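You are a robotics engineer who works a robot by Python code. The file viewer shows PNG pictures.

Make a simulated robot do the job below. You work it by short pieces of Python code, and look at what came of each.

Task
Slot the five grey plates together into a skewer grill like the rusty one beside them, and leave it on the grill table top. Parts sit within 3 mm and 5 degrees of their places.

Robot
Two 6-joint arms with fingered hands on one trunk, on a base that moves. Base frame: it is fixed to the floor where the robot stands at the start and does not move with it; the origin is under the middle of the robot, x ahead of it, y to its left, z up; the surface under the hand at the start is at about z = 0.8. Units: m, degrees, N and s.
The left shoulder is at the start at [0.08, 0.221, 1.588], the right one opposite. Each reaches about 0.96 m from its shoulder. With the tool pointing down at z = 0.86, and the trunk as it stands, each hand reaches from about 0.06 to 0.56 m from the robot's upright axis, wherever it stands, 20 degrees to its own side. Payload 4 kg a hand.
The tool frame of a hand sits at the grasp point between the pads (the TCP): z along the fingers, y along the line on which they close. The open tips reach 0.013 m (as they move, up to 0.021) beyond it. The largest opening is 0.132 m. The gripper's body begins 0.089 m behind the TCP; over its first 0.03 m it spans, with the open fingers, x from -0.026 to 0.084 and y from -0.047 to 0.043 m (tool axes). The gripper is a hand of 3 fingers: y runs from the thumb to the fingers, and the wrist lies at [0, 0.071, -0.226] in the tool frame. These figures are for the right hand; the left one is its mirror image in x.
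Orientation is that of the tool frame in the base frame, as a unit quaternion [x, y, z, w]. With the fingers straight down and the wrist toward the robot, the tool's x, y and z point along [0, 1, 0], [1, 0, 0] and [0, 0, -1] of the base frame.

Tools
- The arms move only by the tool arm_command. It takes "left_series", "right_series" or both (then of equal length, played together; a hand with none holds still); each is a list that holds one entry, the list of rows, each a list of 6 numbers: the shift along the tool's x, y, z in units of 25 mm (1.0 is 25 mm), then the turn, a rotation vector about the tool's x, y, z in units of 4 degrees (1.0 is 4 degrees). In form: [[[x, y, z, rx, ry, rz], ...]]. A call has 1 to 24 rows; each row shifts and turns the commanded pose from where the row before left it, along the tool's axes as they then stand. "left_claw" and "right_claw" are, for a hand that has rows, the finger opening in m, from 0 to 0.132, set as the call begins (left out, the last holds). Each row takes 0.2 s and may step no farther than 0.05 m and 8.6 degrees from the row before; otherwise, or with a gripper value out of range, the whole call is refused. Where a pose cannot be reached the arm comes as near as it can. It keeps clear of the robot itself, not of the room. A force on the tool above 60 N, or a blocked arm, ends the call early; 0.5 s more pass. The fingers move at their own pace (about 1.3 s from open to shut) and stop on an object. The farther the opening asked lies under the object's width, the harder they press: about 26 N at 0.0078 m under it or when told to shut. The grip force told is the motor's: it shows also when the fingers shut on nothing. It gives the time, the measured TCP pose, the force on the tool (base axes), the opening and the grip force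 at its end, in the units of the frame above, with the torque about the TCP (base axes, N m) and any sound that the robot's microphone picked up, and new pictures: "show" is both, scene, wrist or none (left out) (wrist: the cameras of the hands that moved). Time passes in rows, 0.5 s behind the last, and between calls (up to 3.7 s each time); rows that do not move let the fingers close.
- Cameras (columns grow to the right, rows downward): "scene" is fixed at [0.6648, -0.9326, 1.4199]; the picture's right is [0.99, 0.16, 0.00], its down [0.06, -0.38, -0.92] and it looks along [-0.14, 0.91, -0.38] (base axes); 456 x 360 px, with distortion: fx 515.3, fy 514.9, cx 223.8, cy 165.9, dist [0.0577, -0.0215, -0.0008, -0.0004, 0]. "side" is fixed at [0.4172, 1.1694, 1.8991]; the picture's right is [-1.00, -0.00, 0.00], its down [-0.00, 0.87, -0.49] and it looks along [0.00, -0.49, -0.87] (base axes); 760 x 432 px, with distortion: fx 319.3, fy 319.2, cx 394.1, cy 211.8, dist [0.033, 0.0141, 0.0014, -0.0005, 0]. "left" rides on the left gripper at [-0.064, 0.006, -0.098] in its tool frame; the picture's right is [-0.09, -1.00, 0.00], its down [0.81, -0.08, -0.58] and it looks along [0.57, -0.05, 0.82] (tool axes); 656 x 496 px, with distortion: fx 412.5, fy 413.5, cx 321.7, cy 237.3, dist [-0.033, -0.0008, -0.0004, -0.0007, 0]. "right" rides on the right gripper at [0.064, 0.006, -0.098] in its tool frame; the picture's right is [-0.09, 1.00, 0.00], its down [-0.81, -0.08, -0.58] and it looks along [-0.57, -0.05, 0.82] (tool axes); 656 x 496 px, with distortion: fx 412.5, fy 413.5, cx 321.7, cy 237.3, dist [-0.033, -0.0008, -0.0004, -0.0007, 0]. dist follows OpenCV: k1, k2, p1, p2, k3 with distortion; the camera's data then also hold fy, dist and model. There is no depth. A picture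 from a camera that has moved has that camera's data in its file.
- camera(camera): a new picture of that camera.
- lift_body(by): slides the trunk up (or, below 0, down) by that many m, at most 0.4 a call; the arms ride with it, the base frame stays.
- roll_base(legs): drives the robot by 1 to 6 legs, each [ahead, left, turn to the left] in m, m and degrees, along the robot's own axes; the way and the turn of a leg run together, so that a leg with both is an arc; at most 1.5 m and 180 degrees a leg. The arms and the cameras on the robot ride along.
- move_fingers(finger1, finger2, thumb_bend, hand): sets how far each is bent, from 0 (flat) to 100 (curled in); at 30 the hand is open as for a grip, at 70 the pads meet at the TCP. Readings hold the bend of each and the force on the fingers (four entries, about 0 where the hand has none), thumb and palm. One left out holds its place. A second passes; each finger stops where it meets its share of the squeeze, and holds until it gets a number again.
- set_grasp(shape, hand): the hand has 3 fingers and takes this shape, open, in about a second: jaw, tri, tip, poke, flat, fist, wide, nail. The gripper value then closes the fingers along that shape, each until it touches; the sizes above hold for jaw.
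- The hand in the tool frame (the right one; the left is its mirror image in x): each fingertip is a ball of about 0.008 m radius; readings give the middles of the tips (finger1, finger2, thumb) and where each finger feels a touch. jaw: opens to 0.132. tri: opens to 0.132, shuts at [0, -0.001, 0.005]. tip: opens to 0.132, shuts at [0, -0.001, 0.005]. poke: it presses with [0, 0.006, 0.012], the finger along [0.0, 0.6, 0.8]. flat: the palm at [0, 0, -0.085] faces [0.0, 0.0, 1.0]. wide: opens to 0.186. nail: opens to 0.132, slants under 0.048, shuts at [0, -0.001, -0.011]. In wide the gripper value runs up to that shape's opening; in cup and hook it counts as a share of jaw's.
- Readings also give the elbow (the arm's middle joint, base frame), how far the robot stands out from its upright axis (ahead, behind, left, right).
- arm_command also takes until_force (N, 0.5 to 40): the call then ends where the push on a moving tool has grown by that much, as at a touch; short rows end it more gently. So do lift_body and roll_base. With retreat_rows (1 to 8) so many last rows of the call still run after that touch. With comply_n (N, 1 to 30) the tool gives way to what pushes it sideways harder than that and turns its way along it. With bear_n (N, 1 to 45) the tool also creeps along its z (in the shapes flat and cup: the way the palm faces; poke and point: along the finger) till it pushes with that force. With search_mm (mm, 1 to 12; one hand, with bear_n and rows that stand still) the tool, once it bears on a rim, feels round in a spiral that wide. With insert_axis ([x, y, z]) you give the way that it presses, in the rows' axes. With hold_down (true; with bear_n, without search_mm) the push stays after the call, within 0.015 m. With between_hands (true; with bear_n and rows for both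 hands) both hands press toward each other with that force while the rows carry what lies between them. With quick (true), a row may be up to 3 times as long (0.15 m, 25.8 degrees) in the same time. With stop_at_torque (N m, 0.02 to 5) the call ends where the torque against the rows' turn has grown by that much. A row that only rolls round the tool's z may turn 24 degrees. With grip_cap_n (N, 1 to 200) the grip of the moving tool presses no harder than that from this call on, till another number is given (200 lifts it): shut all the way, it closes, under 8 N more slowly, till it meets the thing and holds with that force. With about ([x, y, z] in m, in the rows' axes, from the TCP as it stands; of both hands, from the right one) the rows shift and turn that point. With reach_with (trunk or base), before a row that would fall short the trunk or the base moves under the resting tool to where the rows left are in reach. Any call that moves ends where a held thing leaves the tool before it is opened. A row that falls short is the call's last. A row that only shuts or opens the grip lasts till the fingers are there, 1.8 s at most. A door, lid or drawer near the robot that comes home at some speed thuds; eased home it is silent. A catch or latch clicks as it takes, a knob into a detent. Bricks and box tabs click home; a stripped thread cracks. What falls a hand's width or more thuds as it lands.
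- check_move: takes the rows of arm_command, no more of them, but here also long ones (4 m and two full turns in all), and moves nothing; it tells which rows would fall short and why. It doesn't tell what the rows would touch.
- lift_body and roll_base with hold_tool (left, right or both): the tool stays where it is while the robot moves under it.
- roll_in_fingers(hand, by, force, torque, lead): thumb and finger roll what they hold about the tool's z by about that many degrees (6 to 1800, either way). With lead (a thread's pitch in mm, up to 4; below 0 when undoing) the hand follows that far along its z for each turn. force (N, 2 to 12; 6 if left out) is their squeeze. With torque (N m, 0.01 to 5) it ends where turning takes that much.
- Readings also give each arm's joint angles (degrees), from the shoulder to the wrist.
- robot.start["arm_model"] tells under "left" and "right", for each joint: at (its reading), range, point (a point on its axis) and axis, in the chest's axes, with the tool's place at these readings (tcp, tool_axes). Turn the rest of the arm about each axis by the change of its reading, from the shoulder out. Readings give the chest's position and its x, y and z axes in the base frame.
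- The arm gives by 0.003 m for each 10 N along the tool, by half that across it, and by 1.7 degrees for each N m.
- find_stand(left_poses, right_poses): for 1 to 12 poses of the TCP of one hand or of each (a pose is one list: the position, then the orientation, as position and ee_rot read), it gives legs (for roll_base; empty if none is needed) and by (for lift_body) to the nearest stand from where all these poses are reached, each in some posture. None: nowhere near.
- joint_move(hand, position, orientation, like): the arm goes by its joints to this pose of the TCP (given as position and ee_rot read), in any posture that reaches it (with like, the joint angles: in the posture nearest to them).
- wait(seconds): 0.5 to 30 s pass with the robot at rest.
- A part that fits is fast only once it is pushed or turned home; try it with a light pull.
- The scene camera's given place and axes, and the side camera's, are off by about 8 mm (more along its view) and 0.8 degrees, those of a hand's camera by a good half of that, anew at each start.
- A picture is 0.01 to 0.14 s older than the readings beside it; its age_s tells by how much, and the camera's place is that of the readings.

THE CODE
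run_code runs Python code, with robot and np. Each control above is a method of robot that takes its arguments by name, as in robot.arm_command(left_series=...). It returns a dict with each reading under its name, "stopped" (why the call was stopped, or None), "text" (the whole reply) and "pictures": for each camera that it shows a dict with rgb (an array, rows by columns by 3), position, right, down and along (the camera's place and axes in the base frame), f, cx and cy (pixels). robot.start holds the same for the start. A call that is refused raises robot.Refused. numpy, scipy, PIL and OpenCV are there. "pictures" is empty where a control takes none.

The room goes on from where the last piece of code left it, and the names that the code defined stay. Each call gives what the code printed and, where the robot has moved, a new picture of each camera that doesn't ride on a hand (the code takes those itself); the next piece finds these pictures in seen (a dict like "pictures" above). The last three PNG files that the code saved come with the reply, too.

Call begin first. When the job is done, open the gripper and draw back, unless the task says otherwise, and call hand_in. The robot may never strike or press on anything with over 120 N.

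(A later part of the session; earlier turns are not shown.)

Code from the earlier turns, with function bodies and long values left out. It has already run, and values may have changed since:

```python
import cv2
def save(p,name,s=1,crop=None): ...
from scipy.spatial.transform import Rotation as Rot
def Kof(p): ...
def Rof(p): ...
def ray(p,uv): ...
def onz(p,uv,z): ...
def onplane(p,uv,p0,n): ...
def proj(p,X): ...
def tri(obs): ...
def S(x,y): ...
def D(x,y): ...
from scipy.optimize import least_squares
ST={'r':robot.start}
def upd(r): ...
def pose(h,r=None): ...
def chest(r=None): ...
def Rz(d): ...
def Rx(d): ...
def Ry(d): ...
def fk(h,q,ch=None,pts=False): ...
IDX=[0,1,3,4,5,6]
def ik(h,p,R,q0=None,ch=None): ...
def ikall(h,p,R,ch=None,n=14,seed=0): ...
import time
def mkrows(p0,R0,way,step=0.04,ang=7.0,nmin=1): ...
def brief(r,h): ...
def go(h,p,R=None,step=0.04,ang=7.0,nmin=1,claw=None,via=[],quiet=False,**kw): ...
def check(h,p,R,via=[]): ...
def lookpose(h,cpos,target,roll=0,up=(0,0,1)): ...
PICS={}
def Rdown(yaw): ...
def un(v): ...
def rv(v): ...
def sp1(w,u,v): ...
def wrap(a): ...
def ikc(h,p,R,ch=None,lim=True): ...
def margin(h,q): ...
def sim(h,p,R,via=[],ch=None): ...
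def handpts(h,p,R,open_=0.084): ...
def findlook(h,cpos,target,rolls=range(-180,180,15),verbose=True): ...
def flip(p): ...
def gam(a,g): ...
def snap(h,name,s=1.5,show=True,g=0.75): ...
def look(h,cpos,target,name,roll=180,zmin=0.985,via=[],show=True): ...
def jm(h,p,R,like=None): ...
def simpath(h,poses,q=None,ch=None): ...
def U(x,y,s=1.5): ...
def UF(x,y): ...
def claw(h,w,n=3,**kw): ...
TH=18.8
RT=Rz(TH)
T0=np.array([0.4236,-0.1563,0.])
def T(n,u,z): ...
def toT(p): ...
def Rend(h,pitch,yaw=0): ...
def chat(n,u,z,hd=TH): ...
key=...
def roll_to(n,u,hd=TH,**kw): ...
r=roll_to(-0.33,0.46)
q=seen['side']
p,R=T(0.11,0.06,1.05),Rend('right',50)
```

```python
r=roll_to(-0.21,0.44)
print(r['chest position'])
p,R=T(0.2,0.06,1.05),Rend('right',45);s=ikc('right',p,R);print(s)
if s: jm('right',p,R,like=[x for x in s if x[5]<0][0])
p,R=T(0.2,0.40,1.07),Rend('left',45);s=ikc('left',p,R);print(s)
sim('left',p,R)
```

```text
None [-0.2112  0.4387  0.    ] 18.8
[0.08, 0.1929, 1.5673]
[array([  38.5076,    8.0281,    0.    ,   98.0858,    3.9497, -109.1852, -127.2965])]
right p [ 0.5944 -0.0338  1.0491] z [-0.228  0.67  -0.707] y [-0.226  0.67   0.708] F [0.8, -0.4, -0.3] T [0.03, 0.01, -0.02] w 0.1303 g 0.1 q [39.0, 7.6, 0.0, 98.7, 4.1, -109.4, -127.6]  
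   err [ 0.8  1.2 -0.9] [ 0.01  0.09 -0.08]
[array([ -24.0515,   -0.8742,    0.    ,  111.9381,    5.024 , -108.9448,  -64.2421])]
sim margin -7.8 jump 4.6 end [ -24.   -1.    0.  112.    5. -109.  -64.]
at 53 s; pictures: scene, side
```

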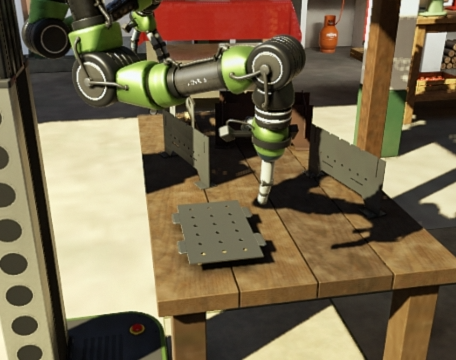

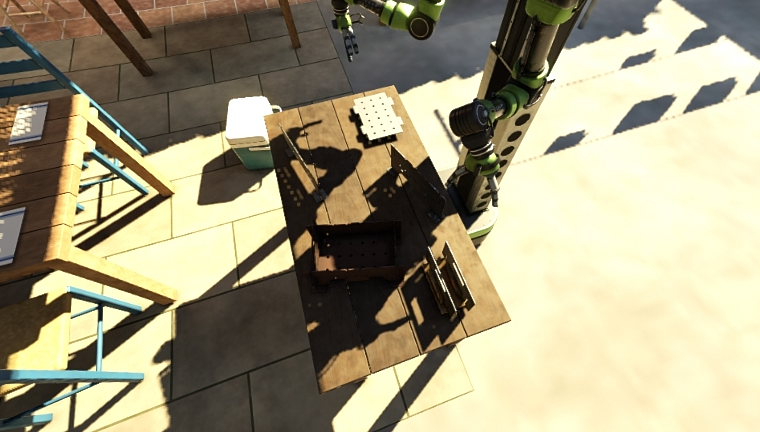

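```python
OB={}
def setbox(nm,c,hd,half): OB[nm]=(np.array(c,float),Rz(hd),np.array(half,float))
setbox('table',T(0.322,0.595,0.78),TH,(0.322,0.595,0.022))
setbox('A',[0.3376,0.4666,0.877],37.4,(0.003,0.158,0.076))
setbox('B',[0.78,0.396,0.877],31,(0.01,0.17,0.076))
setbox('model',[0.54,0.77,0.877],4.5,(0.165,0.115,0.076))
setbox('ends',[0.232,0.85,0.86],TH,(0.05,0.115,0.07))
setbox('base',T(0.146,0.195,0.82),TH,(0.092,0.13,0.018))
def spheres(h,p,R,w,q=None,ch=None):
    s=1 if h=='right' else -1;o=w/2+0.008;k=0.043+0.14*w
    L=[]
    for x in(-0.012,0.012):
        L+=[(x,o,0.005,0.009),(x,(o+k)/2+0.003,-0.013,0.01),(x,k,-0.036,0.011),(x,(k+0.033)/2,-0.06,0.011)]
    L+=[(0,-o,0.004,0.009),(0,-(o+k)/2,-0.016,0.01),(0,-k,-0.038,0.012),(0,-(k+0.033)/2,-0.06,0.013)]
    L+=[(0,0.015,-0.118,0.036),(0,-0.018,-0.115,0.034),(0.068*s,0.006,-0.103,0.023),(0.045*s,0.006,-0.115,0.02),(0,0.022,-0.167,0.043),(0,0.071,-0.226,0.062)]
    L=np.array(L);X=L[:,:3]@R.T+p;rad=L[:,3]
    if q is not None:
        J=fk(h,q,ch,pts=True);E=[J[3]+(J[5]-J[3])*t for t in(0,0.25,0.5,0.75)]+[(J[1]+J[3])/2]
        X=np.vstack([X,E]);rad=np.r_[rad,0.075,0.06,0.05,0.05,0.06]
    return X,rad
def clear(h,p,R,w,q=None,skip=(),ch=None):
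    X,rad=spheres(h,p,R,w,q,ch);best=(9,None)
    for nm,(c,B,hf) in OB.items():
        if nm in skip: continue
        d=np.abs((X-c)@B)-hf;dd=np.linalg.norm(np.maximum(d,0),axis=1)+np.minimum(d.max(1),0)-rad
        if dd.min()<best[0]: best=(float(dd.min()),nm+':%d'%dd.argmin())
    o='left' if h=='right' else 'right'
    if 'other' not in skip:
        Y,r2=spheres(o,*pose(o),ST['r'][o+'_grip_width'],ST['r'][o+'_joint angles'])
        dd=np.linalg.norm(X[:,None]-Y[None],axis=2)-rad[:,None]-r2[None]
        if dd.min()<best[0]: best=(float(dd.min()),'other')
    return best
def plan(h,way,w=None,skip=(),start=None,q0=None):
    p0,R0=start or pose(h);rows,poses=mkrows(p0,R0,way,0.02,5)
    mm,j,qs=simpath(h,poses,q0)
    if mm<-900: return mm,j,(-9,'reach'),None
    w=ST['r'][h+'_grip_width'] if w is None else w
    cl=min((clear(h,p,R,w,q,skip) for (p,R),q in zip(poses,qs)),key=lambda x:x[0])
    return mm,j,cl,qs[-1]
def safe(h,p,R=None,via=[],mc=0.015,skip=(),w=None,**kw):
    if R is None: R=pose(h)[1]
    mm,j,cl,q=plan(h,list(via)+[(np.array(p,float),R)],w if w is not None else kw.get('claw'),skip)
    if mm<1.5 or j>25 or cl[0]<mc: raise RuntimeError(f'unsafe {h}: margin {mm:.1f} jump {j:.1f} clear {cl} q {q}')
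    return go(h,np.array(p,float),R,via=via,**kw)
def cands(h,tgt,n=400,seed=0,dist=(0.2,0.3),el=(35,85),mc=0.03):
    rng=np.random.default_rng(seed);out=[]
    for i in range(n):
        az,e,ro=rng.uniform(0,360),rng.uniform(*el),rng.uniform(-180,180);d=rng.uniform(*dist)
        cp=tgt+d*(Rz(az)@np.array([np.cos(np.radians(e)),0,np.sin(np.radians(e))]))
        p,R=lookpose(h,cp,tgt,ro)
        s=[q for q in ikc(h,p,R) if q[5]<-15 and margin(h,q)>6]
        if s and clear(h,p,R,0.132,s[0])[0]>mc: out.append((p,R,s[0],(az,e,ro,d)))
    return out
t=time.time();cs=cands('right',T(0.146,0.195,0.835),500);print(len(cs),time.time()-t)
def tour(h,cs,n,prefix,mc=0.025):
    done=[pose(h)[1]];names=[]
    for k in range(n):
        sc_=[min(Rot.from_matrix(R@D_.T).magnitude() for D_ in done) for p,R,q,i in cs]
        for i in np.argsort(sc_)[::-1]:
            p,R,q,inf=cs[i]
            if np.degrees(Rot.from_matrix(R@pose(h)[1].T).magnitude())>130: continue
            mm,j,cl,_=plan(h,[(p,R)])
            if mm>3 and j<18 and cl[0]>mc: break
        else: break
        r=go(h,p,R,quiet=True)
        if r['stopped']: break
        upd(robot.wait(seconds=0.5));snap(h,prefix+str(k),show=False);names.append(prefix+str(k));done.append(R);print(k,np.round(inf,2),(1000*(pose(h)[0]-p)).round(1))
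    return names
def sheet(names,fn='a.png',cols=3,s=1,g=0.8):
    ims=[gam(PICS[n]['rgb'],g) if isinstance(n,str) else n for n in names]
    while len(ims)%cols: ims.append(np.zeros_like(ims[0]))
    save(np.vstack([np.hstack(ims[i:i+cols]) for i in range(0,len(ims),cols)]),fn,s)
NR=tour('right',cs,9,'CR');sheet(NR,s=0.8)
```

```text
197 1.9345037937164307
0 [ 106.53   63.72 -128.52    0.2 ] [-2.7  0.9  0.9]
1 [   5.55   63.21 -111.14    0.28] [ 1.6 -1.   0.3]
2 [296.09  43.66 126.53   0.29] [-0.3 -1.5 -1.8]
3 [250.46  44.77 169.86   0.27] [32.7 -3.1  5.4]
4 [170.49  71.77  -3.9    0.21] [  22.7 -111.5   17.7]
5 [  16.28   51.43 -157.38    0.22] [ -65.8 -123.8   32.2]
6 [  81.48   36.63 -115.08    0.28] [ -25.1 -234.3   14.5]
7 [355.85  70.09 146.41   0.2 ] [-0.6  1.7 -0.2]
8 [ 149.5    39.27 -150.45    0.26] [-0.7 -0.9  1.8]
at 80 s; pictures: scene, side, a.png
```

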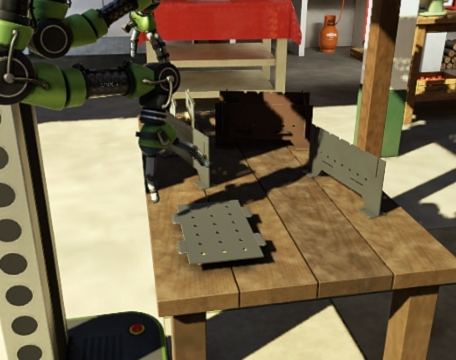

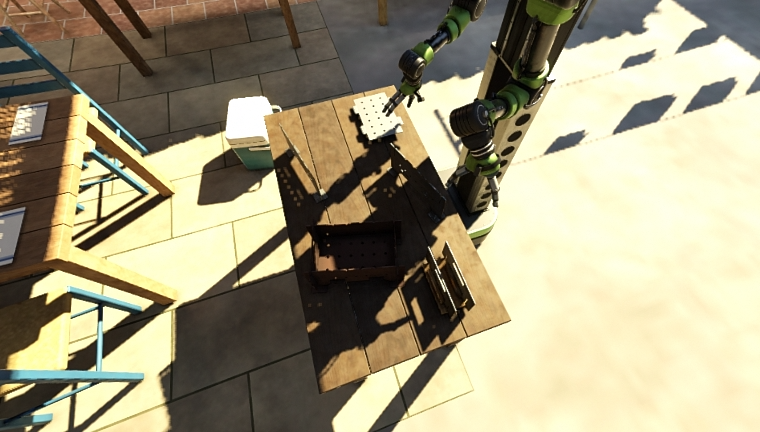

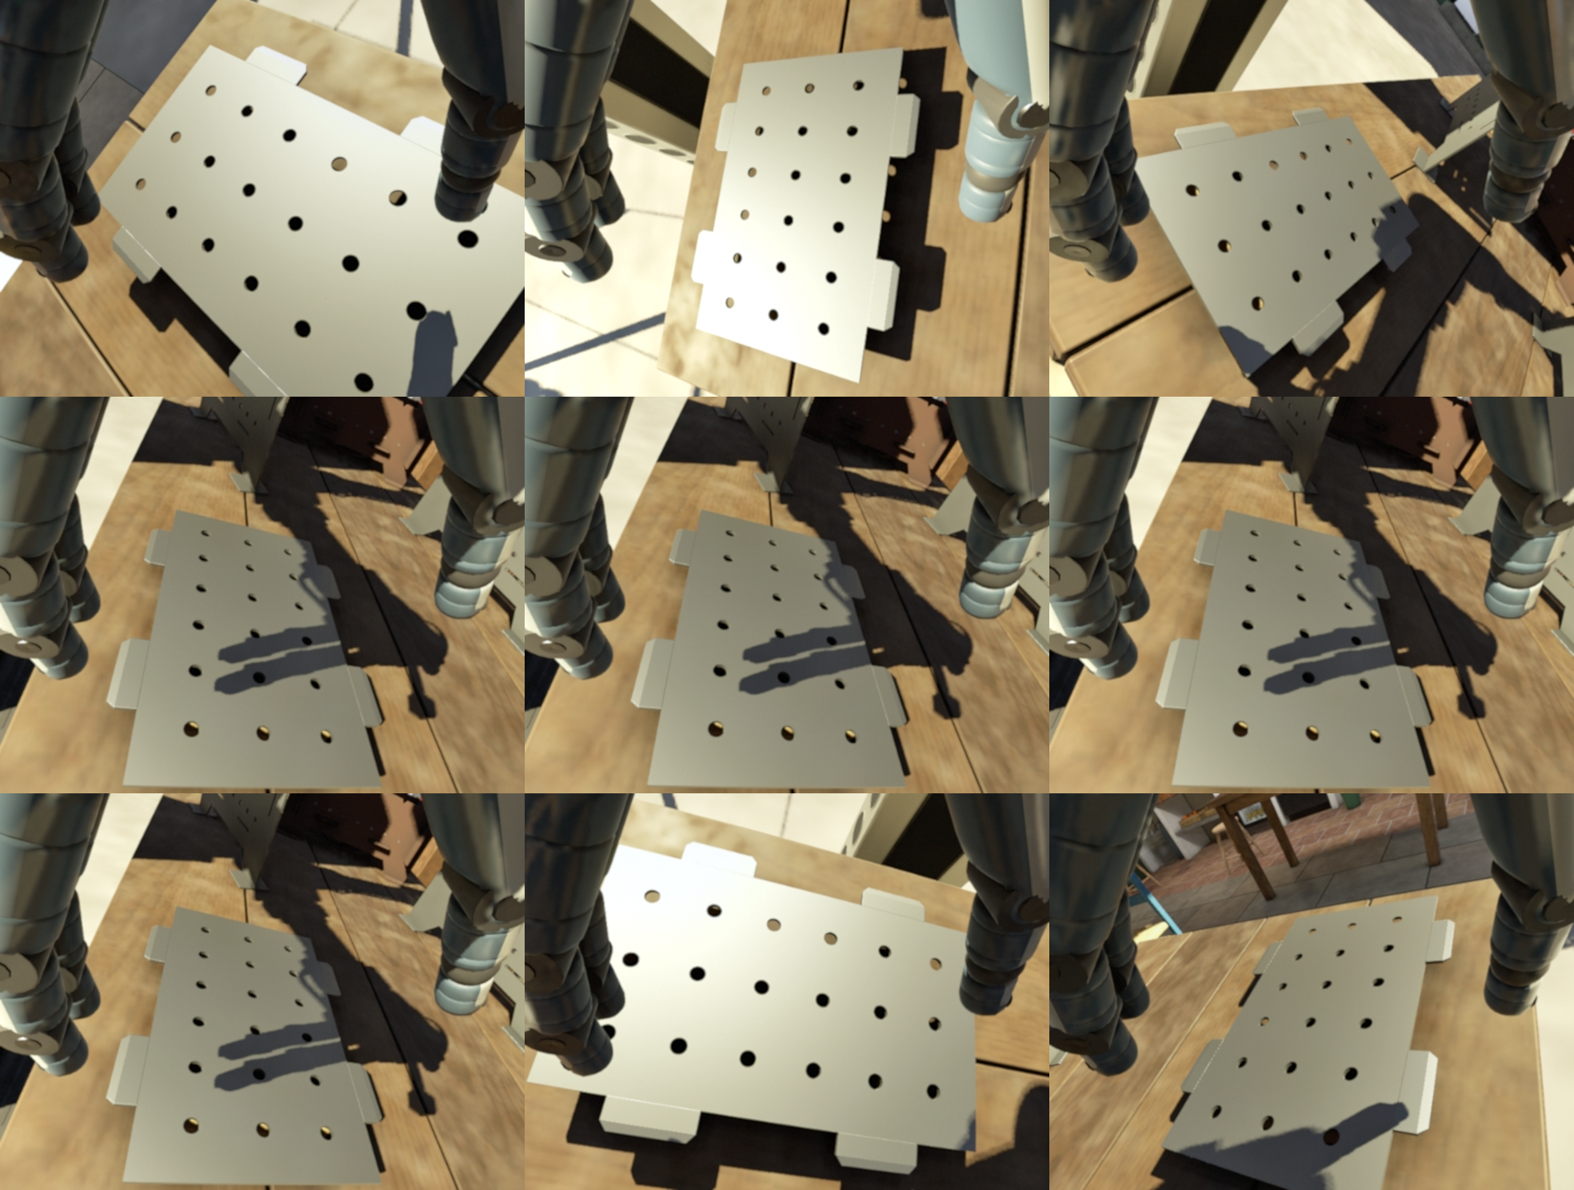

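```python
def shortfall(r): return [f'{k}: {r[k]}' for k in r if 'out of reach' in k or 'short' in k]
def chk(h,way,start=None):
    p0,R0=start or pose(h);rows,poses=mkrows(p0,R0,way,0.25,40)
    r=robot.check_move(**{h+'_series':[rows]});return r
p,R=T(0.2,0.0,1.08),Rend('right',45)
r=chk('right',[(p,R)]);print(r)
r=chk('right',[(T(0.8,0.0,1.08),R)]);print(r)
print(plan('right',[(p,R)]))
```

```text
{'stopped': None, 'text': 'every row is in reach\nright fingertips at the last pose, as now bent (base frame): [[0.586, -0.041, 1.127], [0.609, -0.034, 1.127], [0.632, -0.138, 1.023]]', 'every row is in reach': '', 'right fingertips at the last pose, as now bent (base frame)': [[0.586, -0.041, 1.127], [0.609, -0.034, 1.127], [0.632, -0.138, 1.023]], 'pictures': {}}
{'stopped': None, 'text': 'right hand would fall short: row 3, 4 (row 3: the arm is stretched; short by 0.104 m and 9.0 degrees; no clear posture reaches the last pose from here; it does with the base 0.45 m ahead and 0.0 to the left; with reach_with the robot looks for a place from which the rows are in reach)\nright fingertips at the last pose, as now bent (base frame): [[1.153, 0.155, 1.126], [1.176, 0.163, 1.125], [1.199, 0.058, 1.021]]', 'right hand would fall short': 'row 3, 4 (row 3: the arm is stretched; short by 0.104 m and 9.0 degrees; no clear posture reaches the last pose from here; it does with the base 0.45 m ahead and 0.0 to the left; with reach_with the robot looks for a place from which the rows are in reach)', 'right fingertips at the last pose, as now bent (base frame)': [[1.153, 0.155, 1.126], [1.176, 0.163, 1.125], [1.199, 0.058, 1.021]], 'pictures': {}}
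(2.4099212110562576, np.float64(11.679740519989736), (0.0613848304649701, 'base:8'), array([  44.2569,   14.9023,    0.    ,   94.2622,    3.698 , -112.5901, -132.9263]))
at 80 s; pictures: scene, side
```

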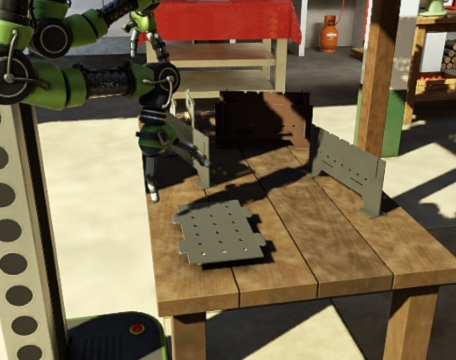

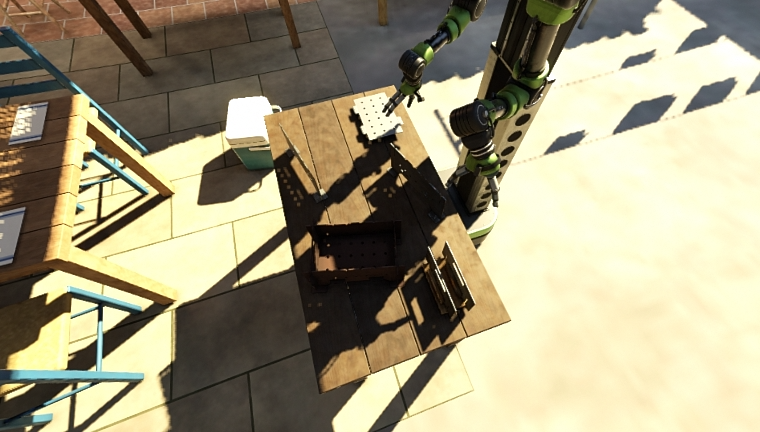

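```python
def okmove(h,way):
    r=chk(h,way);return 'every row is in reach' in r['text'],r['text']
def go(h,p,R=None,step=0.04,ang=7.0,nmin=1,claw=None,via=[],quiet=False,**kw):
    p0,R0=pose(h);p=np.array(p,float)
    if R is None: R=R0
    rows,poses=mkrows(p0,R0,list(via)+[(p,R)],step,ang,nmin)
    for i in range(0,len(rows),24):
        a={h+'_series':[rows[i:i+24]]}
        if claw is not None: a[h+'_claw']=claw
        r=upd(robot.arm_command(**a,**kw))
        if shortfall(r) and not r['stopped']: r['stopped']='fell short'
        if r['stopped']: break
    if not quiet or r['stopped']:
        brief(r,h); pp,RR=pose(h); print('   err',((pp-p)*1000).round(1),np.degrees(Rot.from_matrix(RR@R.T).as_rotvec()).round(2))
    return r
def brief(r,h):
    p,R=pose(h,r);Rt=RT.T@R
    print(h,'T',toT(p),'z',Rt[:,2].round(3),'y',Rt[:,1].round(3),'F',(np.array(r[h+'_force'])@RT).round(1),'M',(np.array(r[h+'_ft_torque'])@RT).round(2),'w',r[h+'_grip_width'],'g',r[h+'_finger_force'],'q',np.array(r[h+'_joint angles'])[IDX].round().astype(int).tolist(),('STOP '+str(r['stopped'])) if r['stopped'] else '')
    for k in r:
        if k not in robot.start and 'joints allow' not in k: print('  ',k,r[k])
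def safe(h,p,R=None,via=[],mc=0.015,skip=(),w=None,**kw):
    if R is None: R=pose(h)[1]
    way=list(via)+[(np.array(p,float),R)]
    mm,j,cl,q=plan(h,way,w if w is not None else kw.get('claw'),skip)
    if mm<1.5 or j>25 or cl[0]<mc: raise RuntimeError(f'unsafe {h}: margin {mm:.1f} jump {j:.1f} clear {cl} q {q}')
    ok,txt=okmove(h,way)
    if not ok: raise RuntimeError(txt)
    return go(h,np.array(p,float),R,via=via,**kw)
def tour(h,cs,n,prefix,mc=0.025):
    done=[pose(h)[1]];names=[];cs=list(cs)
    for k in range(n):
        sc_=[min(Rot.from_matrix(R@D_.T).magnitude() for D_ in done) for p,R,q,i in cs]
        for i in np.argsort(sc_)[::-1]:
            p,R,q,inf=cs[i]
            if np.degrees(Rot.from_matrix(R@pose(h)[1].T).magnitude())>130: continue
            mm,j,cl,_=plan(h,[(p,R)])
            if mm>3 and j<18 and cl[0]>mc and okmove(h,[(p,R)])[0]: break
        else: break
        r=go(h,p,R,quiet=True)
        if r['stopped']: break
        upd(robot.wait(seconds=0.5));snap(h,prefix+str(k),show=False);names.append(prefix+str(k));done.append(R);print(k,np.round(inf,2),(1000*(pose(h)[0]-p)).round(1))
    return names
PARKR=(T(0.15,-0.2,1.0),Rend('right',45))
safe('right',*PARKR,via=[(T(0.2,0.05,1.04),Rend('right',45))])
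p,R=T(0.2,0.42,1.05),Rend('left',40);s=ikc('left',p,R);print(s,plan('left',[(T(0.15,0.6,1.06),pose('left')[1]),(p,R)]),plan('left',[(T(0.15,0.7,1.06),Rdown(TH+200)),(p,R)]))
```

```text
right T [ 0.155  -0.201   0.9974] z [-0.007  0.707 -0.707] y [-0.004  0.707  0.707] F [0.1 0.8 0.1] M [0.02 0.02 0.  ] w 0.1303 g 0.0 q [62, 40, 40, 2, -84, -152] 
   err [ 5.   0.7 -2.6] [-0.06  0.12  0.44]
[array([ -18.4384,   -3.8731,    0.    ,  109.8516,    9.9454, -102.5944,  -69.111 ])] (-25.516693718147593, np.float64(5.06332508110745), (0.037871270753875495, 'A:8'), array([ -18.4384,   -3.8731,    0.    ,  109.8516,    9.9454, -102.5944,  -69.111 ])) (7.571508357730579, np.float64(6.705024050392467), (0.037871270753875495, 'A:8'), array([ -18.4384,   -3.8731,    0.    ,  109.8516,    9.9454, -102.5944,  -69.111 ]))
at 85 s; pictures: scene, side
```

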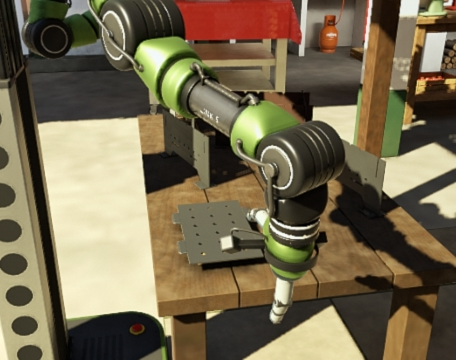

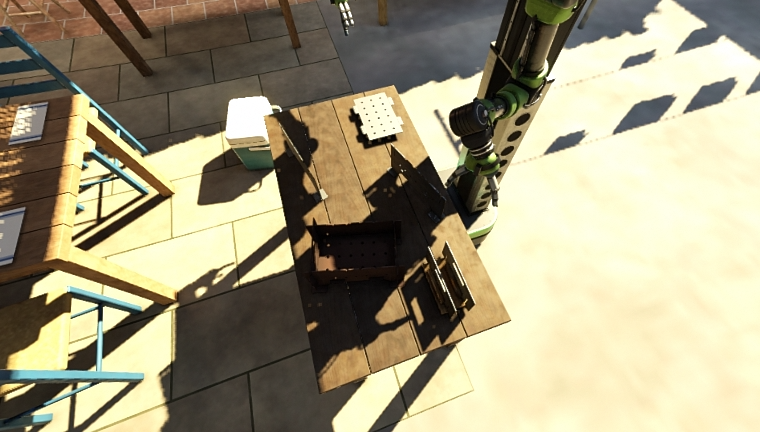

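```python
safe('left',T(0.2,0.42,1.06),Rend('left',40),via=[(T(0.15,0.7,1.08),Rdown(TH+200))])
cs=cands('left',T(0.146,0.195,0.835),1200,seed=1,dist=(0.19,0.28));print(len(cs))
NL=tour('left',cs,9,'CL');sheet(NL,s=0.8)
```

```text
left T [0.2015 0.4211 1.0592] z [ 0.002 -0.766 -0.643] y [ 0.004 -0.643  0.766] F [ 0.8 -0.7 -0.2] M [0.   0.   0.03] w 0.1319 g 0.0 q [-18, -4, 112, 10, -105, -69] 
   err [ 1.   1.6 -0.8] [-0.03  0.09  0.2 ]
434
0 [236.88  68.55  62.42   0.24] [-1.2 -0.6  1. ]
1 [  69.68   40.2  -166.04    0.25] [-0.8  1.9 -0.3]
2 [ 33.92  69.09 -73.74   0.27] [ 0.8 -2.2 -0.7]
3 [217.94  43.01 105.37   0.25] [-2.7 -1.4  0.6]
4 [148.59  35.51  19.98   0.24] [ 1.4  2.6 -0. ]
5 [  6.06  50.18 179.65   0.21] [ 0.1 -1.4 -0.5]
6 [226.38  56.72 164.1    0.22] [ 0.1  0.3 -0.2]
7 [ 182.2    53.94 -139.35    0.27] [-1.  -0.4  1.7]
8 [207.96  67.64 -32.14   0.26] [-0.4  0.   0.5]
at 130 s; pictures: scene, side, a.png
```

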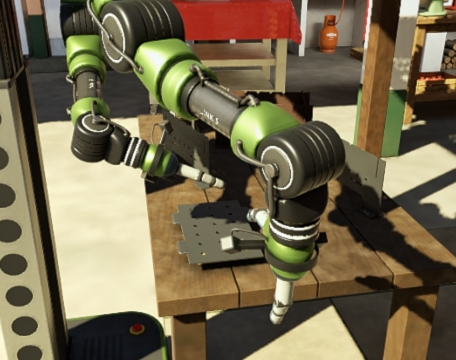

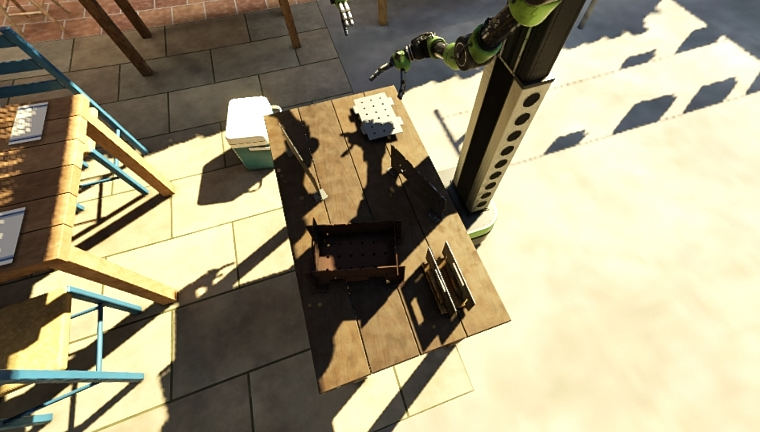

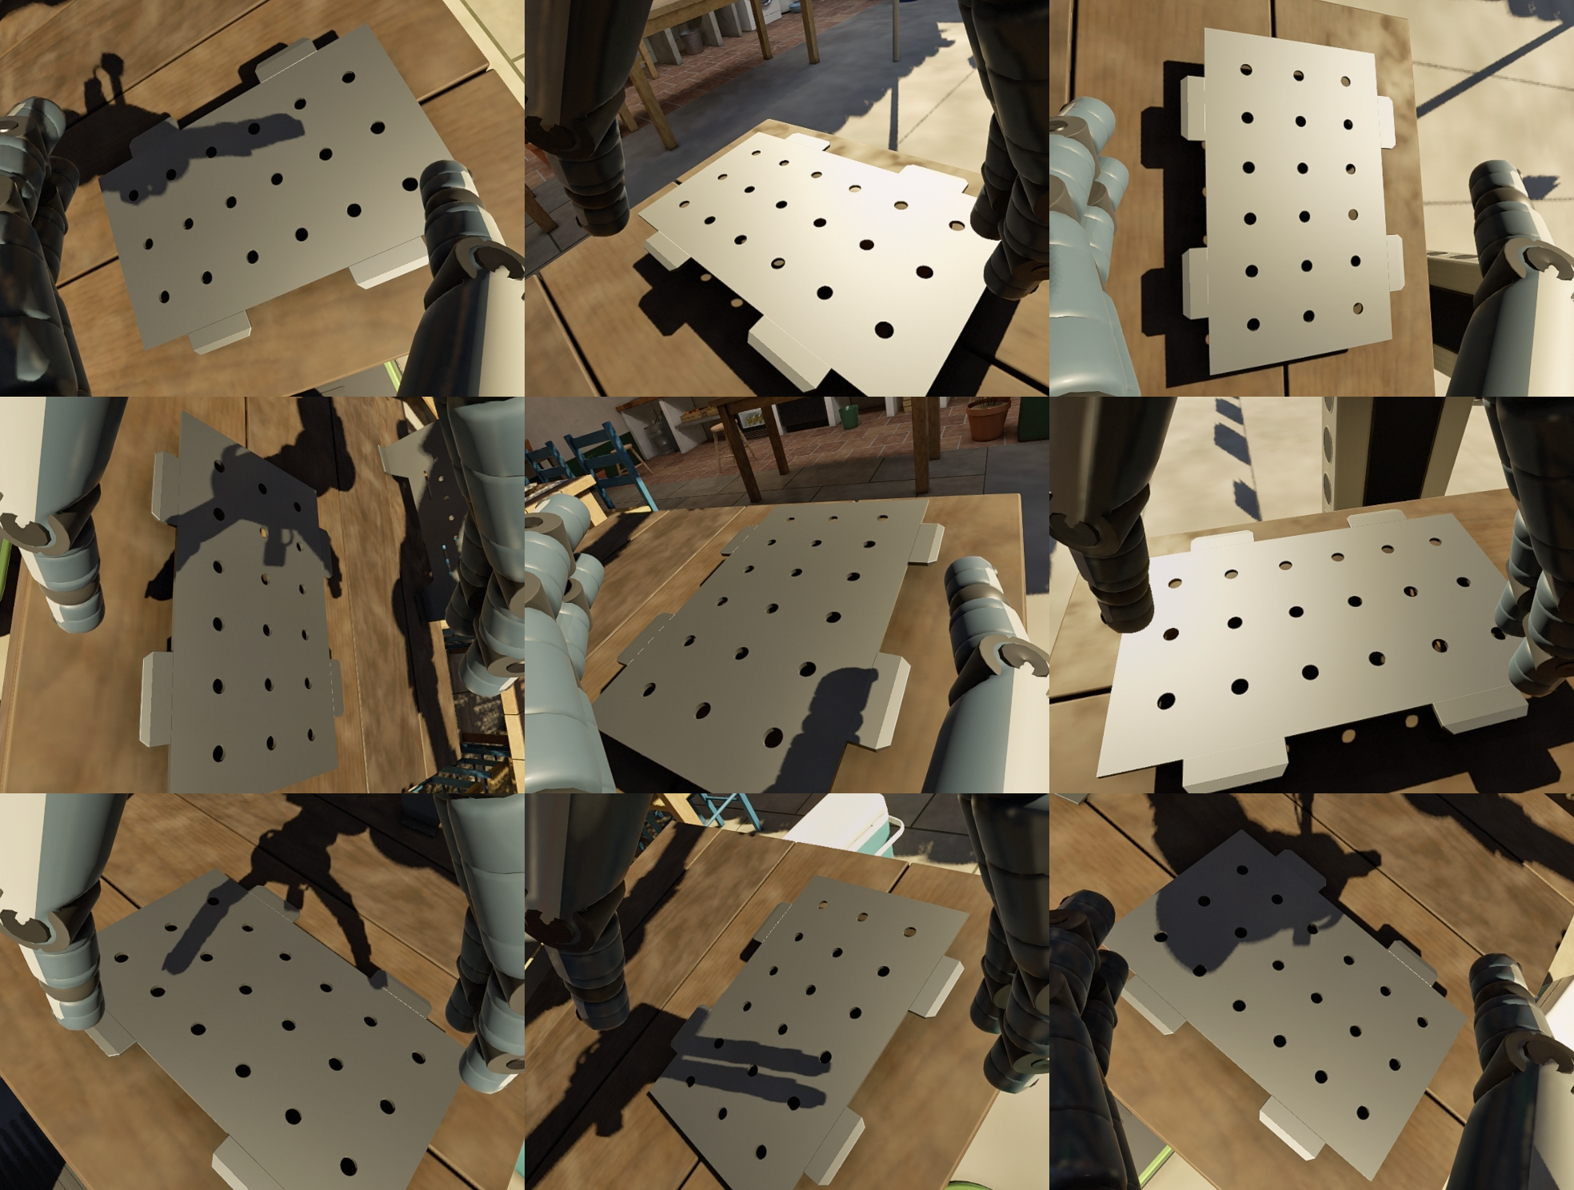

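```python
from scipy import ndimage as ndi
CAL={'left':np.zeros(6),'right':np.zeros(6)}
def cal(p,c=None):
    if isinstance(p,str): p=PICS[p]
    if 'hand' not in p: return p
    c=CAL[p['hand']] if c is None else c
    F=np.diag([-1,-1,1.]) if p.get('flip') else np.eye(3)
    R=Rof(p);R2=R@F@rv(c[3:])@F;q=dict(p);q.pop('hand')
    q['position']=np.array(p['position'])+R@F@c[:3];q['right'],q['down'],q['along']=R2.T;return q
def projf(p,X):
    Xc=(np.asarray(X,float)-np.array(p['position']))@Rof(p);x=Xc[...,0]/Xc[...,2];y=Xc[...,1]/Xc[...,2]
    k1,k2,p1,p2,k3=p['dist'];r2=np.minimum(x*x+y*y,4);f=1+k1*r2+k2*r2*r2
    return np.stack([p['f']*(x*f+2*p1*x*y+p2*(r2+2*x*x))+p['cx'],p['fy']*(y*f+p1*(r2+2*y*y)+2*p2*x*y)+p['cy']],-1)
def rect(p,o,ex,ey,xr,yr,res=0.00025):
    xs=np.arange(xr[0],xr[1],res);ys=np.arange(yr[1],yr[0],-res)
    X=np.array(o)+xs[None,:,None]*np.array(ex)+ys[:,None,None]*np.array(ey)
    uv=projf(p,X).astype(np.float32)
    return cv2.remap(p['rgb'].astype(np.uint8),uv[...,0],uv[...,1],cv2.INTER_CUBIC),xs,ys
eN,eU,eZ=RT.T
bc=T(0.146,0.195,0.835)
ims=[rect(cal(n),bc,eN,eU,(-0.11,0.11),(-0.15,0.15),0.0005)[0] for n in['CR1','CR7','CL2','CL0','CL5','CL8']]
sheet(ims,cols=3)
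```

```text
at 130 s; pictures: a.png
```

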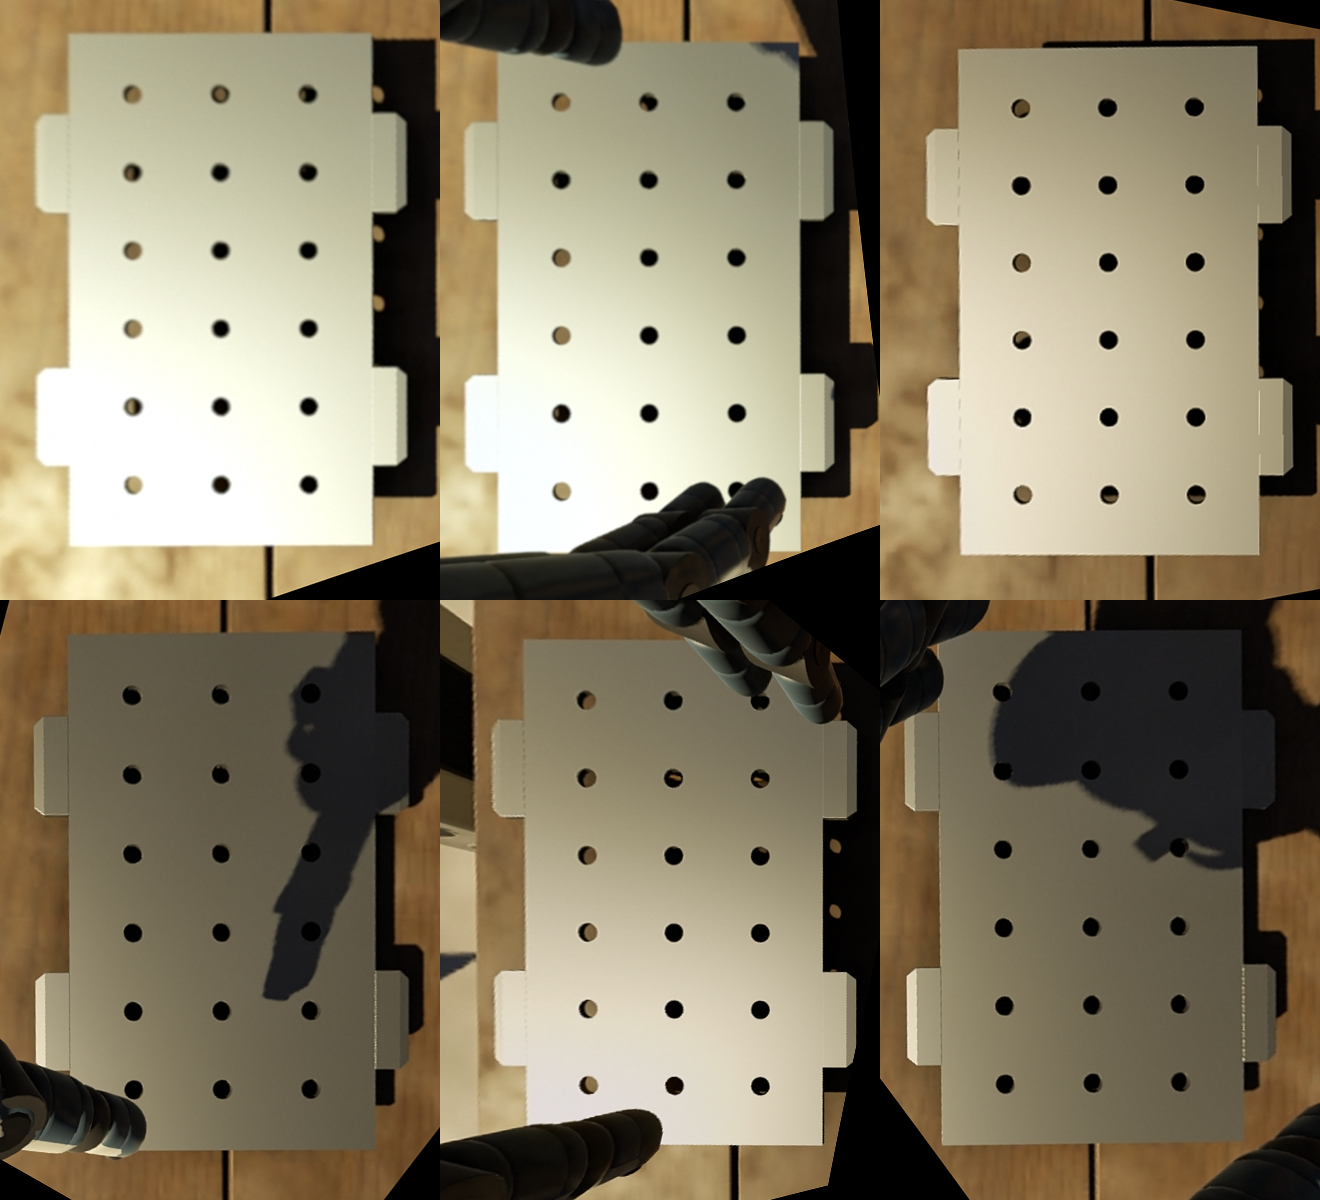

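```python
def findholes(p,o,ex,ey,pts,rad=0.0045,srch=0.012,res=0.00025,thr=0.62):
    pts=np.array(pts);m=srch+0.008
    im,xs,ys=rect(p,o,ex,ey,(pts[:,0].min()-m,pts[:,0].max()+m),(pts[:,1].min()-m,pts[:,1].max()+m),res)
    g=np.log(im.astype(np.float32)[...,2]*0.5+im.astype(np.float32)[...,1]*0.5+12);g=cv2.GaussianBlur(g,(0,0),1.2)
    gx=cv2.Sobel(g,cv2.CV_32F,1,0)/8;gy=cv2.Sobel(g,cv2.CV_32F,0,1)/8;mg=np.hypot(gx,gy);ux,uy=gx/(mg+0.015),gy/(mg+0.015)
    r=rad/res;k=int(r+4);yy,xx=np.mgrid[-k:k+1,-k:k+1];d=np.hypot(xx,yy)+1e-9;w=np.exp(-0.5*((d-r)/1.2)**2);w/=w.sum()
    sc=cv2.filter2D(ux,-1,(w*xx/d).astype(np.float32))+cv2.filter2D(uy,-1,(w*yy/d).astype(np.float32))
    out={};s=int(srch/res)
    g0=cv2.GaussianBlur(im.astype(np.float32)[...,1:].mean(2),(0,0),1.0)
    for i,(x,y) in enumerate(pts):
        cx,cy=int((x-xs[0])/res),int((ys[0]-y)/res);sub=sc[cy-s:cy+s+1,cx-s:cx+s+1];j=np.unravel_index(sub.argmax(),sub.shape)
        if sub.max()<thr: continue
        c=np.array([cx-s+j[1],cy-s+j[0]],float)
        an=np.linspace(0,2*np.pi,48,endpoint=False);rs=np.arange(r-5,r+5.01,0.25)
        pr=ndi.map_coordinates(g0,[c[1]+np.sin(an)[:,None]*rs,c[0]+np.cos(an)[:,None]*rs],order=3);dg=np.gradient(pr,axis=1)
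        e=rs[dg.argmax(1)];E=c+np.c_[np.cos(an),np.sin(an)]*e[:,None]
        f=least_squares(lambda v:np.linalg.norm(E-v[:2],axis=1)-v[2],np.r_[c,r],loss='cauchy',f_scale=0.5)
        X=np.array(o)+(xs[0]+f.x[0]*res)*np.array(ex)+(ys[0]-f.x[1]*res)*np.array(ey)
        out[i]=(projf(p,X),float(sub.max()),f.x[2]*res)
    return out
GI=np.array([(i,j) for i in(-1,0,1) for j in(-2.5,-1.5,-.5,.5,1.5,2.5)])
names=['CR0','CR1','CR2','CR3','CR7','CR8']+NL
HO={n:findholes(cal(n),bc,eN,eU,GI*[0.0438,0.039]+[0.002,0.002]) for n in names}
print({n:len(HO[n]) for n in names},np.median([v[2] for n in names for v in HO[n].values()]))
def bundle(names,HO,pn=0.0004,rn=0.001):
    def un_(x):
        return {'left':x[0:6],'right':x[6:12]},x[12:15],rv(x[15:18])@RT,x[18:20],x[20:].reshape(-1,6)
    def f(x):
        cc,o,R,sp,nz=un_(x);res=[]
        for n,z in zip(names,nz):
            if not HO[n]: continue
            p=cal(n,cc[PICS[n]['hand']]+z);ids=list(HO[n]);X=o+np.c_[GI[ids]*sp,np.zeros(len(ids))]@R.T
            res.append(((projf(p,X)-np.array([HO[n][i][0] for i in ids]))/0.35).ravel())
        res.append((nz/np.r_[[pn]*3,[rn]*3]).ravel());res.append(x[:12]/np.tile(np.r_[[0.005]*3,[0.008]*3],2));res.append(x[15:17]/0.0005)
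        return np.concatenate(res)
    x0=np.r_[CAL['left'],CAL['right'],bc,0,0,0,0.0438,0.039,np.zeros(6*len(names))]
    s=least_squares(f,x0,loss='soft_l1',x_scale=0.001)
    cov=np.linalg.inv(s.jac.T@s.jac);return un_(s.x),s,np.sqrt(np.diag(cov))
(cc,bo,bR,sp,nz),s,sd_=bundle(names,HO)
print({k:(v[:3]*1000,np.degrees(v[3:])) for k,v in cc.items()},toT(bo),Rot.from_matrix(bR).as_rotvec(degrees=True),sp,np.sqrt(np.mean(s.fun**2)))
print(sd_[:20]*1000);print(np.c_[nz[:,:3]*1000,np.degrees(nz[:,3:])].round(2))
```

```text
{'CR0': 18, 'CR1': 18, 'CR2': 17, 'CR3': 17, 'CR7': 17, 'CR8': 18, 'CL0': 18, 'CL1': 18, 'CL2': 18, 'CL3': 16, 'CL4': 18, 'CL5': 18, 'CL6': 18, 'CL7': 17, 'CL8': 18} 0.004553269987781029
{'left': (array([ 0.7562,  2.0506, -0.3398]), array([-0.0365,  0.6658,  0.1524])), 'right': (array([ 1.554 , -3.7211, -1.4178]), array([ 0.1007, -0.0957,  0.0662]))} [0.1441 0.1972 0.8304] [ 0.0044 -0.0019 18.8754] [0.0448 0.0398] 0.7214304056192298
[0.2438 0.2871 1.5203 0.8529 0.7822 1.0553 0.3703 0.3638 1.4204 0.9758 1.157  1.0925 0.2063 0.173  0.2932 0.3992 0.4229 1.011  0.262  0.2331]
[[ 0.57 -0.01 -0.2  -0.02  0.03  0.05]
 [-0.55  0.26  0.5  -0.03 -0.03 -0.  ]
 [ 0.1   0.06 -0.23  0.02 -0.02  0.03]
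 [-1.18 -0.22 -0.35  0.02 -0.05 -0.04]
 [ 0.03 -0.83 -0.05  0.02  0.   -0.02]
 [ 0.32  0.36  1.15 -0.01  0.17 -0.01]
 [ 0.   -0.    0.93 -0.01  0.03 -0.03]
 [-0.24  0.2  -0.11 -0.03 -0.01 -0.01]
 [ 0.16  0.53 -0.94 -0.03  0.02 -0.01]
 [ 0.06 -0.31 -0.1   0.   -0.   -0.09]
 [ 0.03 -0.07 -0.1   0.   -0.01 -0.  ]
 [-0.27  1.18  1.58 -0.01 -0.01 -0.03]
 [ 0.25 -0.33 -1.33  0.09  0.03  0.05]
 [-0.13 -1.27 -0.06  0.05 -0.04  0.04]
 [ 0.1   0.09  0.74 -0.03  0.    0.08]]
at 130 s; pictures: none, as the robot has not moved
```

```python
CAL.update(cc)
tR=Rdown(TH+160)
way=[(T(0.10,0.25,1.0),tR)]
print(plan('left',way),okmove('left',way))
print(plan('left',[(T(0.165,0.2,0.87),tR)],w=0.01,start=way[0],q0=plan('left',way)[3]))
```

```text
(21.278656035302546, np.float64(9.747271105242127), (0.09910165007252389, 'base:4'), array([ -66.2989,    5.5231,    0.    ,   95.9824,  -28.8436,  -73.386 , -132.2511])) (True, 'every row is in reach\nleft fingertips at the last pose, as now bent (base frame): [[0.365, 0.126, 0.994], [0.365, 0.102, 0.994], [0.514, 0.111, 0.994]]')
(40.67364852169169, np.float64(7.723467685583273), (0.018000000000000044, 'base:0'), array([ -61.738 ,   21.649 ,    0.    ,   51.7999,  -35.4999,  -47.0794, -119.641 ]))
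at 130 s; pictures: scene, side
```

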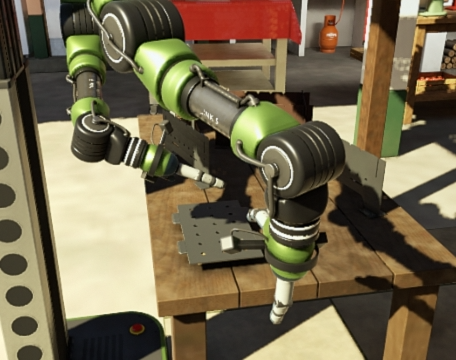

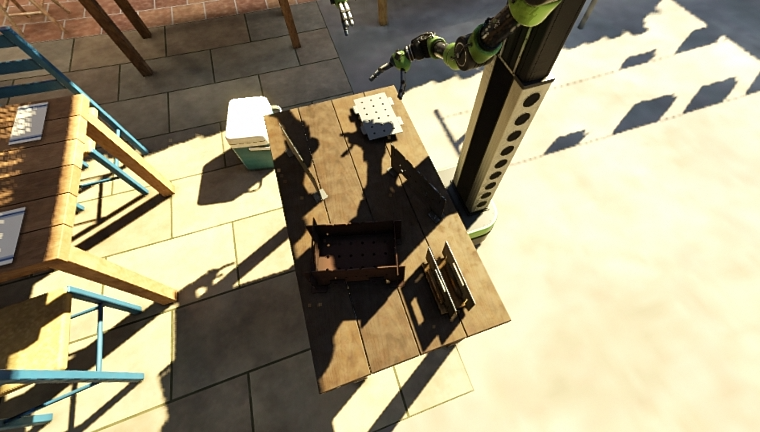

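```python
tR=Rdown(TH+180)
safe('left',T(0.144,0.197,0.95),tR,claw=0.006,w=0.132)
safe('left',T(0.144,0.197,0.853),tR,mc=-0.01)
def touch(h,d,f=3,step=0.001):
    p,R=pose(h);r=go(h,p+np.array(d),R,step=step,until_force=f,quiet=True)
    r=upd(robot.wait(seconds=0.6));brief(r,h);print('   tips',r[h+'_fingertips'],r[h+'_finger forces']);return r
r=upd(robot.wait(seconds=1));brief(r,'left')
touch('left',[0,0,-0.018])
snap('left','TL0')
go('left',pose('left')[0]+[0,0,0.05],quiet=True)
safe('left',T(0.27,0.36,0.825),tR,via=[(T(0.27,0.36,0.9),tR)],mc=0.005)
touch('left',[0,0,-0.02])
snap('left','TL1')
go('left',pose('left')[0]+[0,0,0.08],quiet=True);
```

```text
left T [0.1466 0.196  0.9492] z [-0.003  0.    -1.   ] y [-1.     0.002  0.003] F [-0.3 -0.1  0.5] M [ 0.   -0.05  0.03] w 0.0063 g 0.0 q [-66, 20, 68, -38, -73, -108] 
   err [ 2.8 -0.1 -0.8] [-0.03  0.16 -0.09]
left T [0.1413 0.1959 0.8533] z [-0.002  0.003 -1.   ] y [-1.     0.002  0.002] F [ 0.3 -0.6  0.5] M [ 0.05  0.   -0.01] w 0.0061 g 0.1 q [-66, 27, 39, -44, -57, -92] 
   err [-2.2 -1.9  0.3] [ 0.13  0.19 -0.09]
left T [0.1413 0.1977 0.8524] z [-0.002  0.003 -1.   ] y [-1.     0.002  0.002] F [-1.2 -0.7 -0.4] M [-0.01 -0.01  0.04] w 0.0061 g 0.1 q [-66, 27, 39, -44, -57, -92] 
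   left_mean force [-0.1, -0.08, -0.11]
   right_mean force [0.22, 0.13, -0.06]
left T [0.1429 0.1975 0.8455] z [-0.002  0.003 -1.   ] y [-1.     0.002  0.002] F [-0.4  0.   1.4] M [ 0.01  0.03 -0.02] w 0.0072 g 0.0 q [-66, 29, 35, -46, -55, -90] STOP stopped in row 10 (left hand): the force on the tool changed by as much as was asked; the commanded pose now lies on the row's line, as far along as the tool got
   left_touch [None, None, [0.0019, -0.0135, 0.0151]]
   stopped in row 10 (left hand) the force on the tool changed by as much as was asked; the commanded pose now lies on the row's line, as far along as the tool got
   err [ 1.6  0.3 11.1] [0. 0. 0.]
left T [0.1427 0.1969 0.8457] z [-0.002  0.003 -1.   ] y [-1.     0.002  0.002] F [ 1.4 -0.2  2.4] M [-0.   -0.03  0.01] w 0.0071 g 0.2 q [-66, 28, 36, -45, -56, -90] 
   left_mean force [0.05, -0.3, 1.37]
   left_touch [None, None, [0.0021, -0.0143, 0.0156]]
   right_mean force [-0.27, 0.08, -0.06]
   tips [[-0.0114, 0.0111, 0.0047], [0.0122, 0.0111, 0.0044], [0.0002, -0.0129, 0.004]] [0.1, 0.0, 0.0, 0.1, 1.4, 0.1]
left T [0.2701 0.3603 0.8265] z [ 0.004  0.001 -1.   ] y [-1.    -0.003 -0.004] F [-0.3 -0.5  0.2] M [0.   0.04 0.02] w 0.0063 g 0.0 q [-42, 16, 51, -40, -43, -114] 
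   err [0.  0.3 1.5] [ 0.12 -0.23  0.16]
left T [0.2697 0.3599 0.8158] z [ 0.004  0.001 -1.   ] y [-1.    -0.003 -0.004] F [-0.3 -0.2  0.6] M [ 0.03 -0.   -0.01] w 0.0077 g 0.0 q [-42, 18, 47, -42, -41, -111] STOP stopped in row 15 (left hand): the force on the tool changed by as much as was asked; the commanded pose now lies on the row's line, as far along as the tool got
   stopped in row 15 (left hand) the force on the tool changed by as much as was asked; the commanded pose now lies on the row's line, as far along as the tool got
   err [-0.3 -0.5  9.3] [0. 0. 0.]
left T [0.269 0.36  0.815] z [ 0.006  0.002 -1.   ] y [-1.    -0.006 -0.006] F [ 0.2 -0.5 -1.1] M [0.02 0.03 0.  ] w 0.0073 g 0.0 q [-42, 18, 47, -42, -41, -111] 
   left_mean force [-0.01, -0.09, 0.11]
   right_mean force [0.21, 0.13, 0.06]
   tips [[-0.0114, 0.0111, 0.0047], [0.0122, 0.0111, 0.0044], [0.0001, -0.0115, 0.004]] [0.1, 0.0, 0.0, 0.0, 0.1, 0.0]
at 148 s; pictures: scene, side, TL0.png, TL1.png
```

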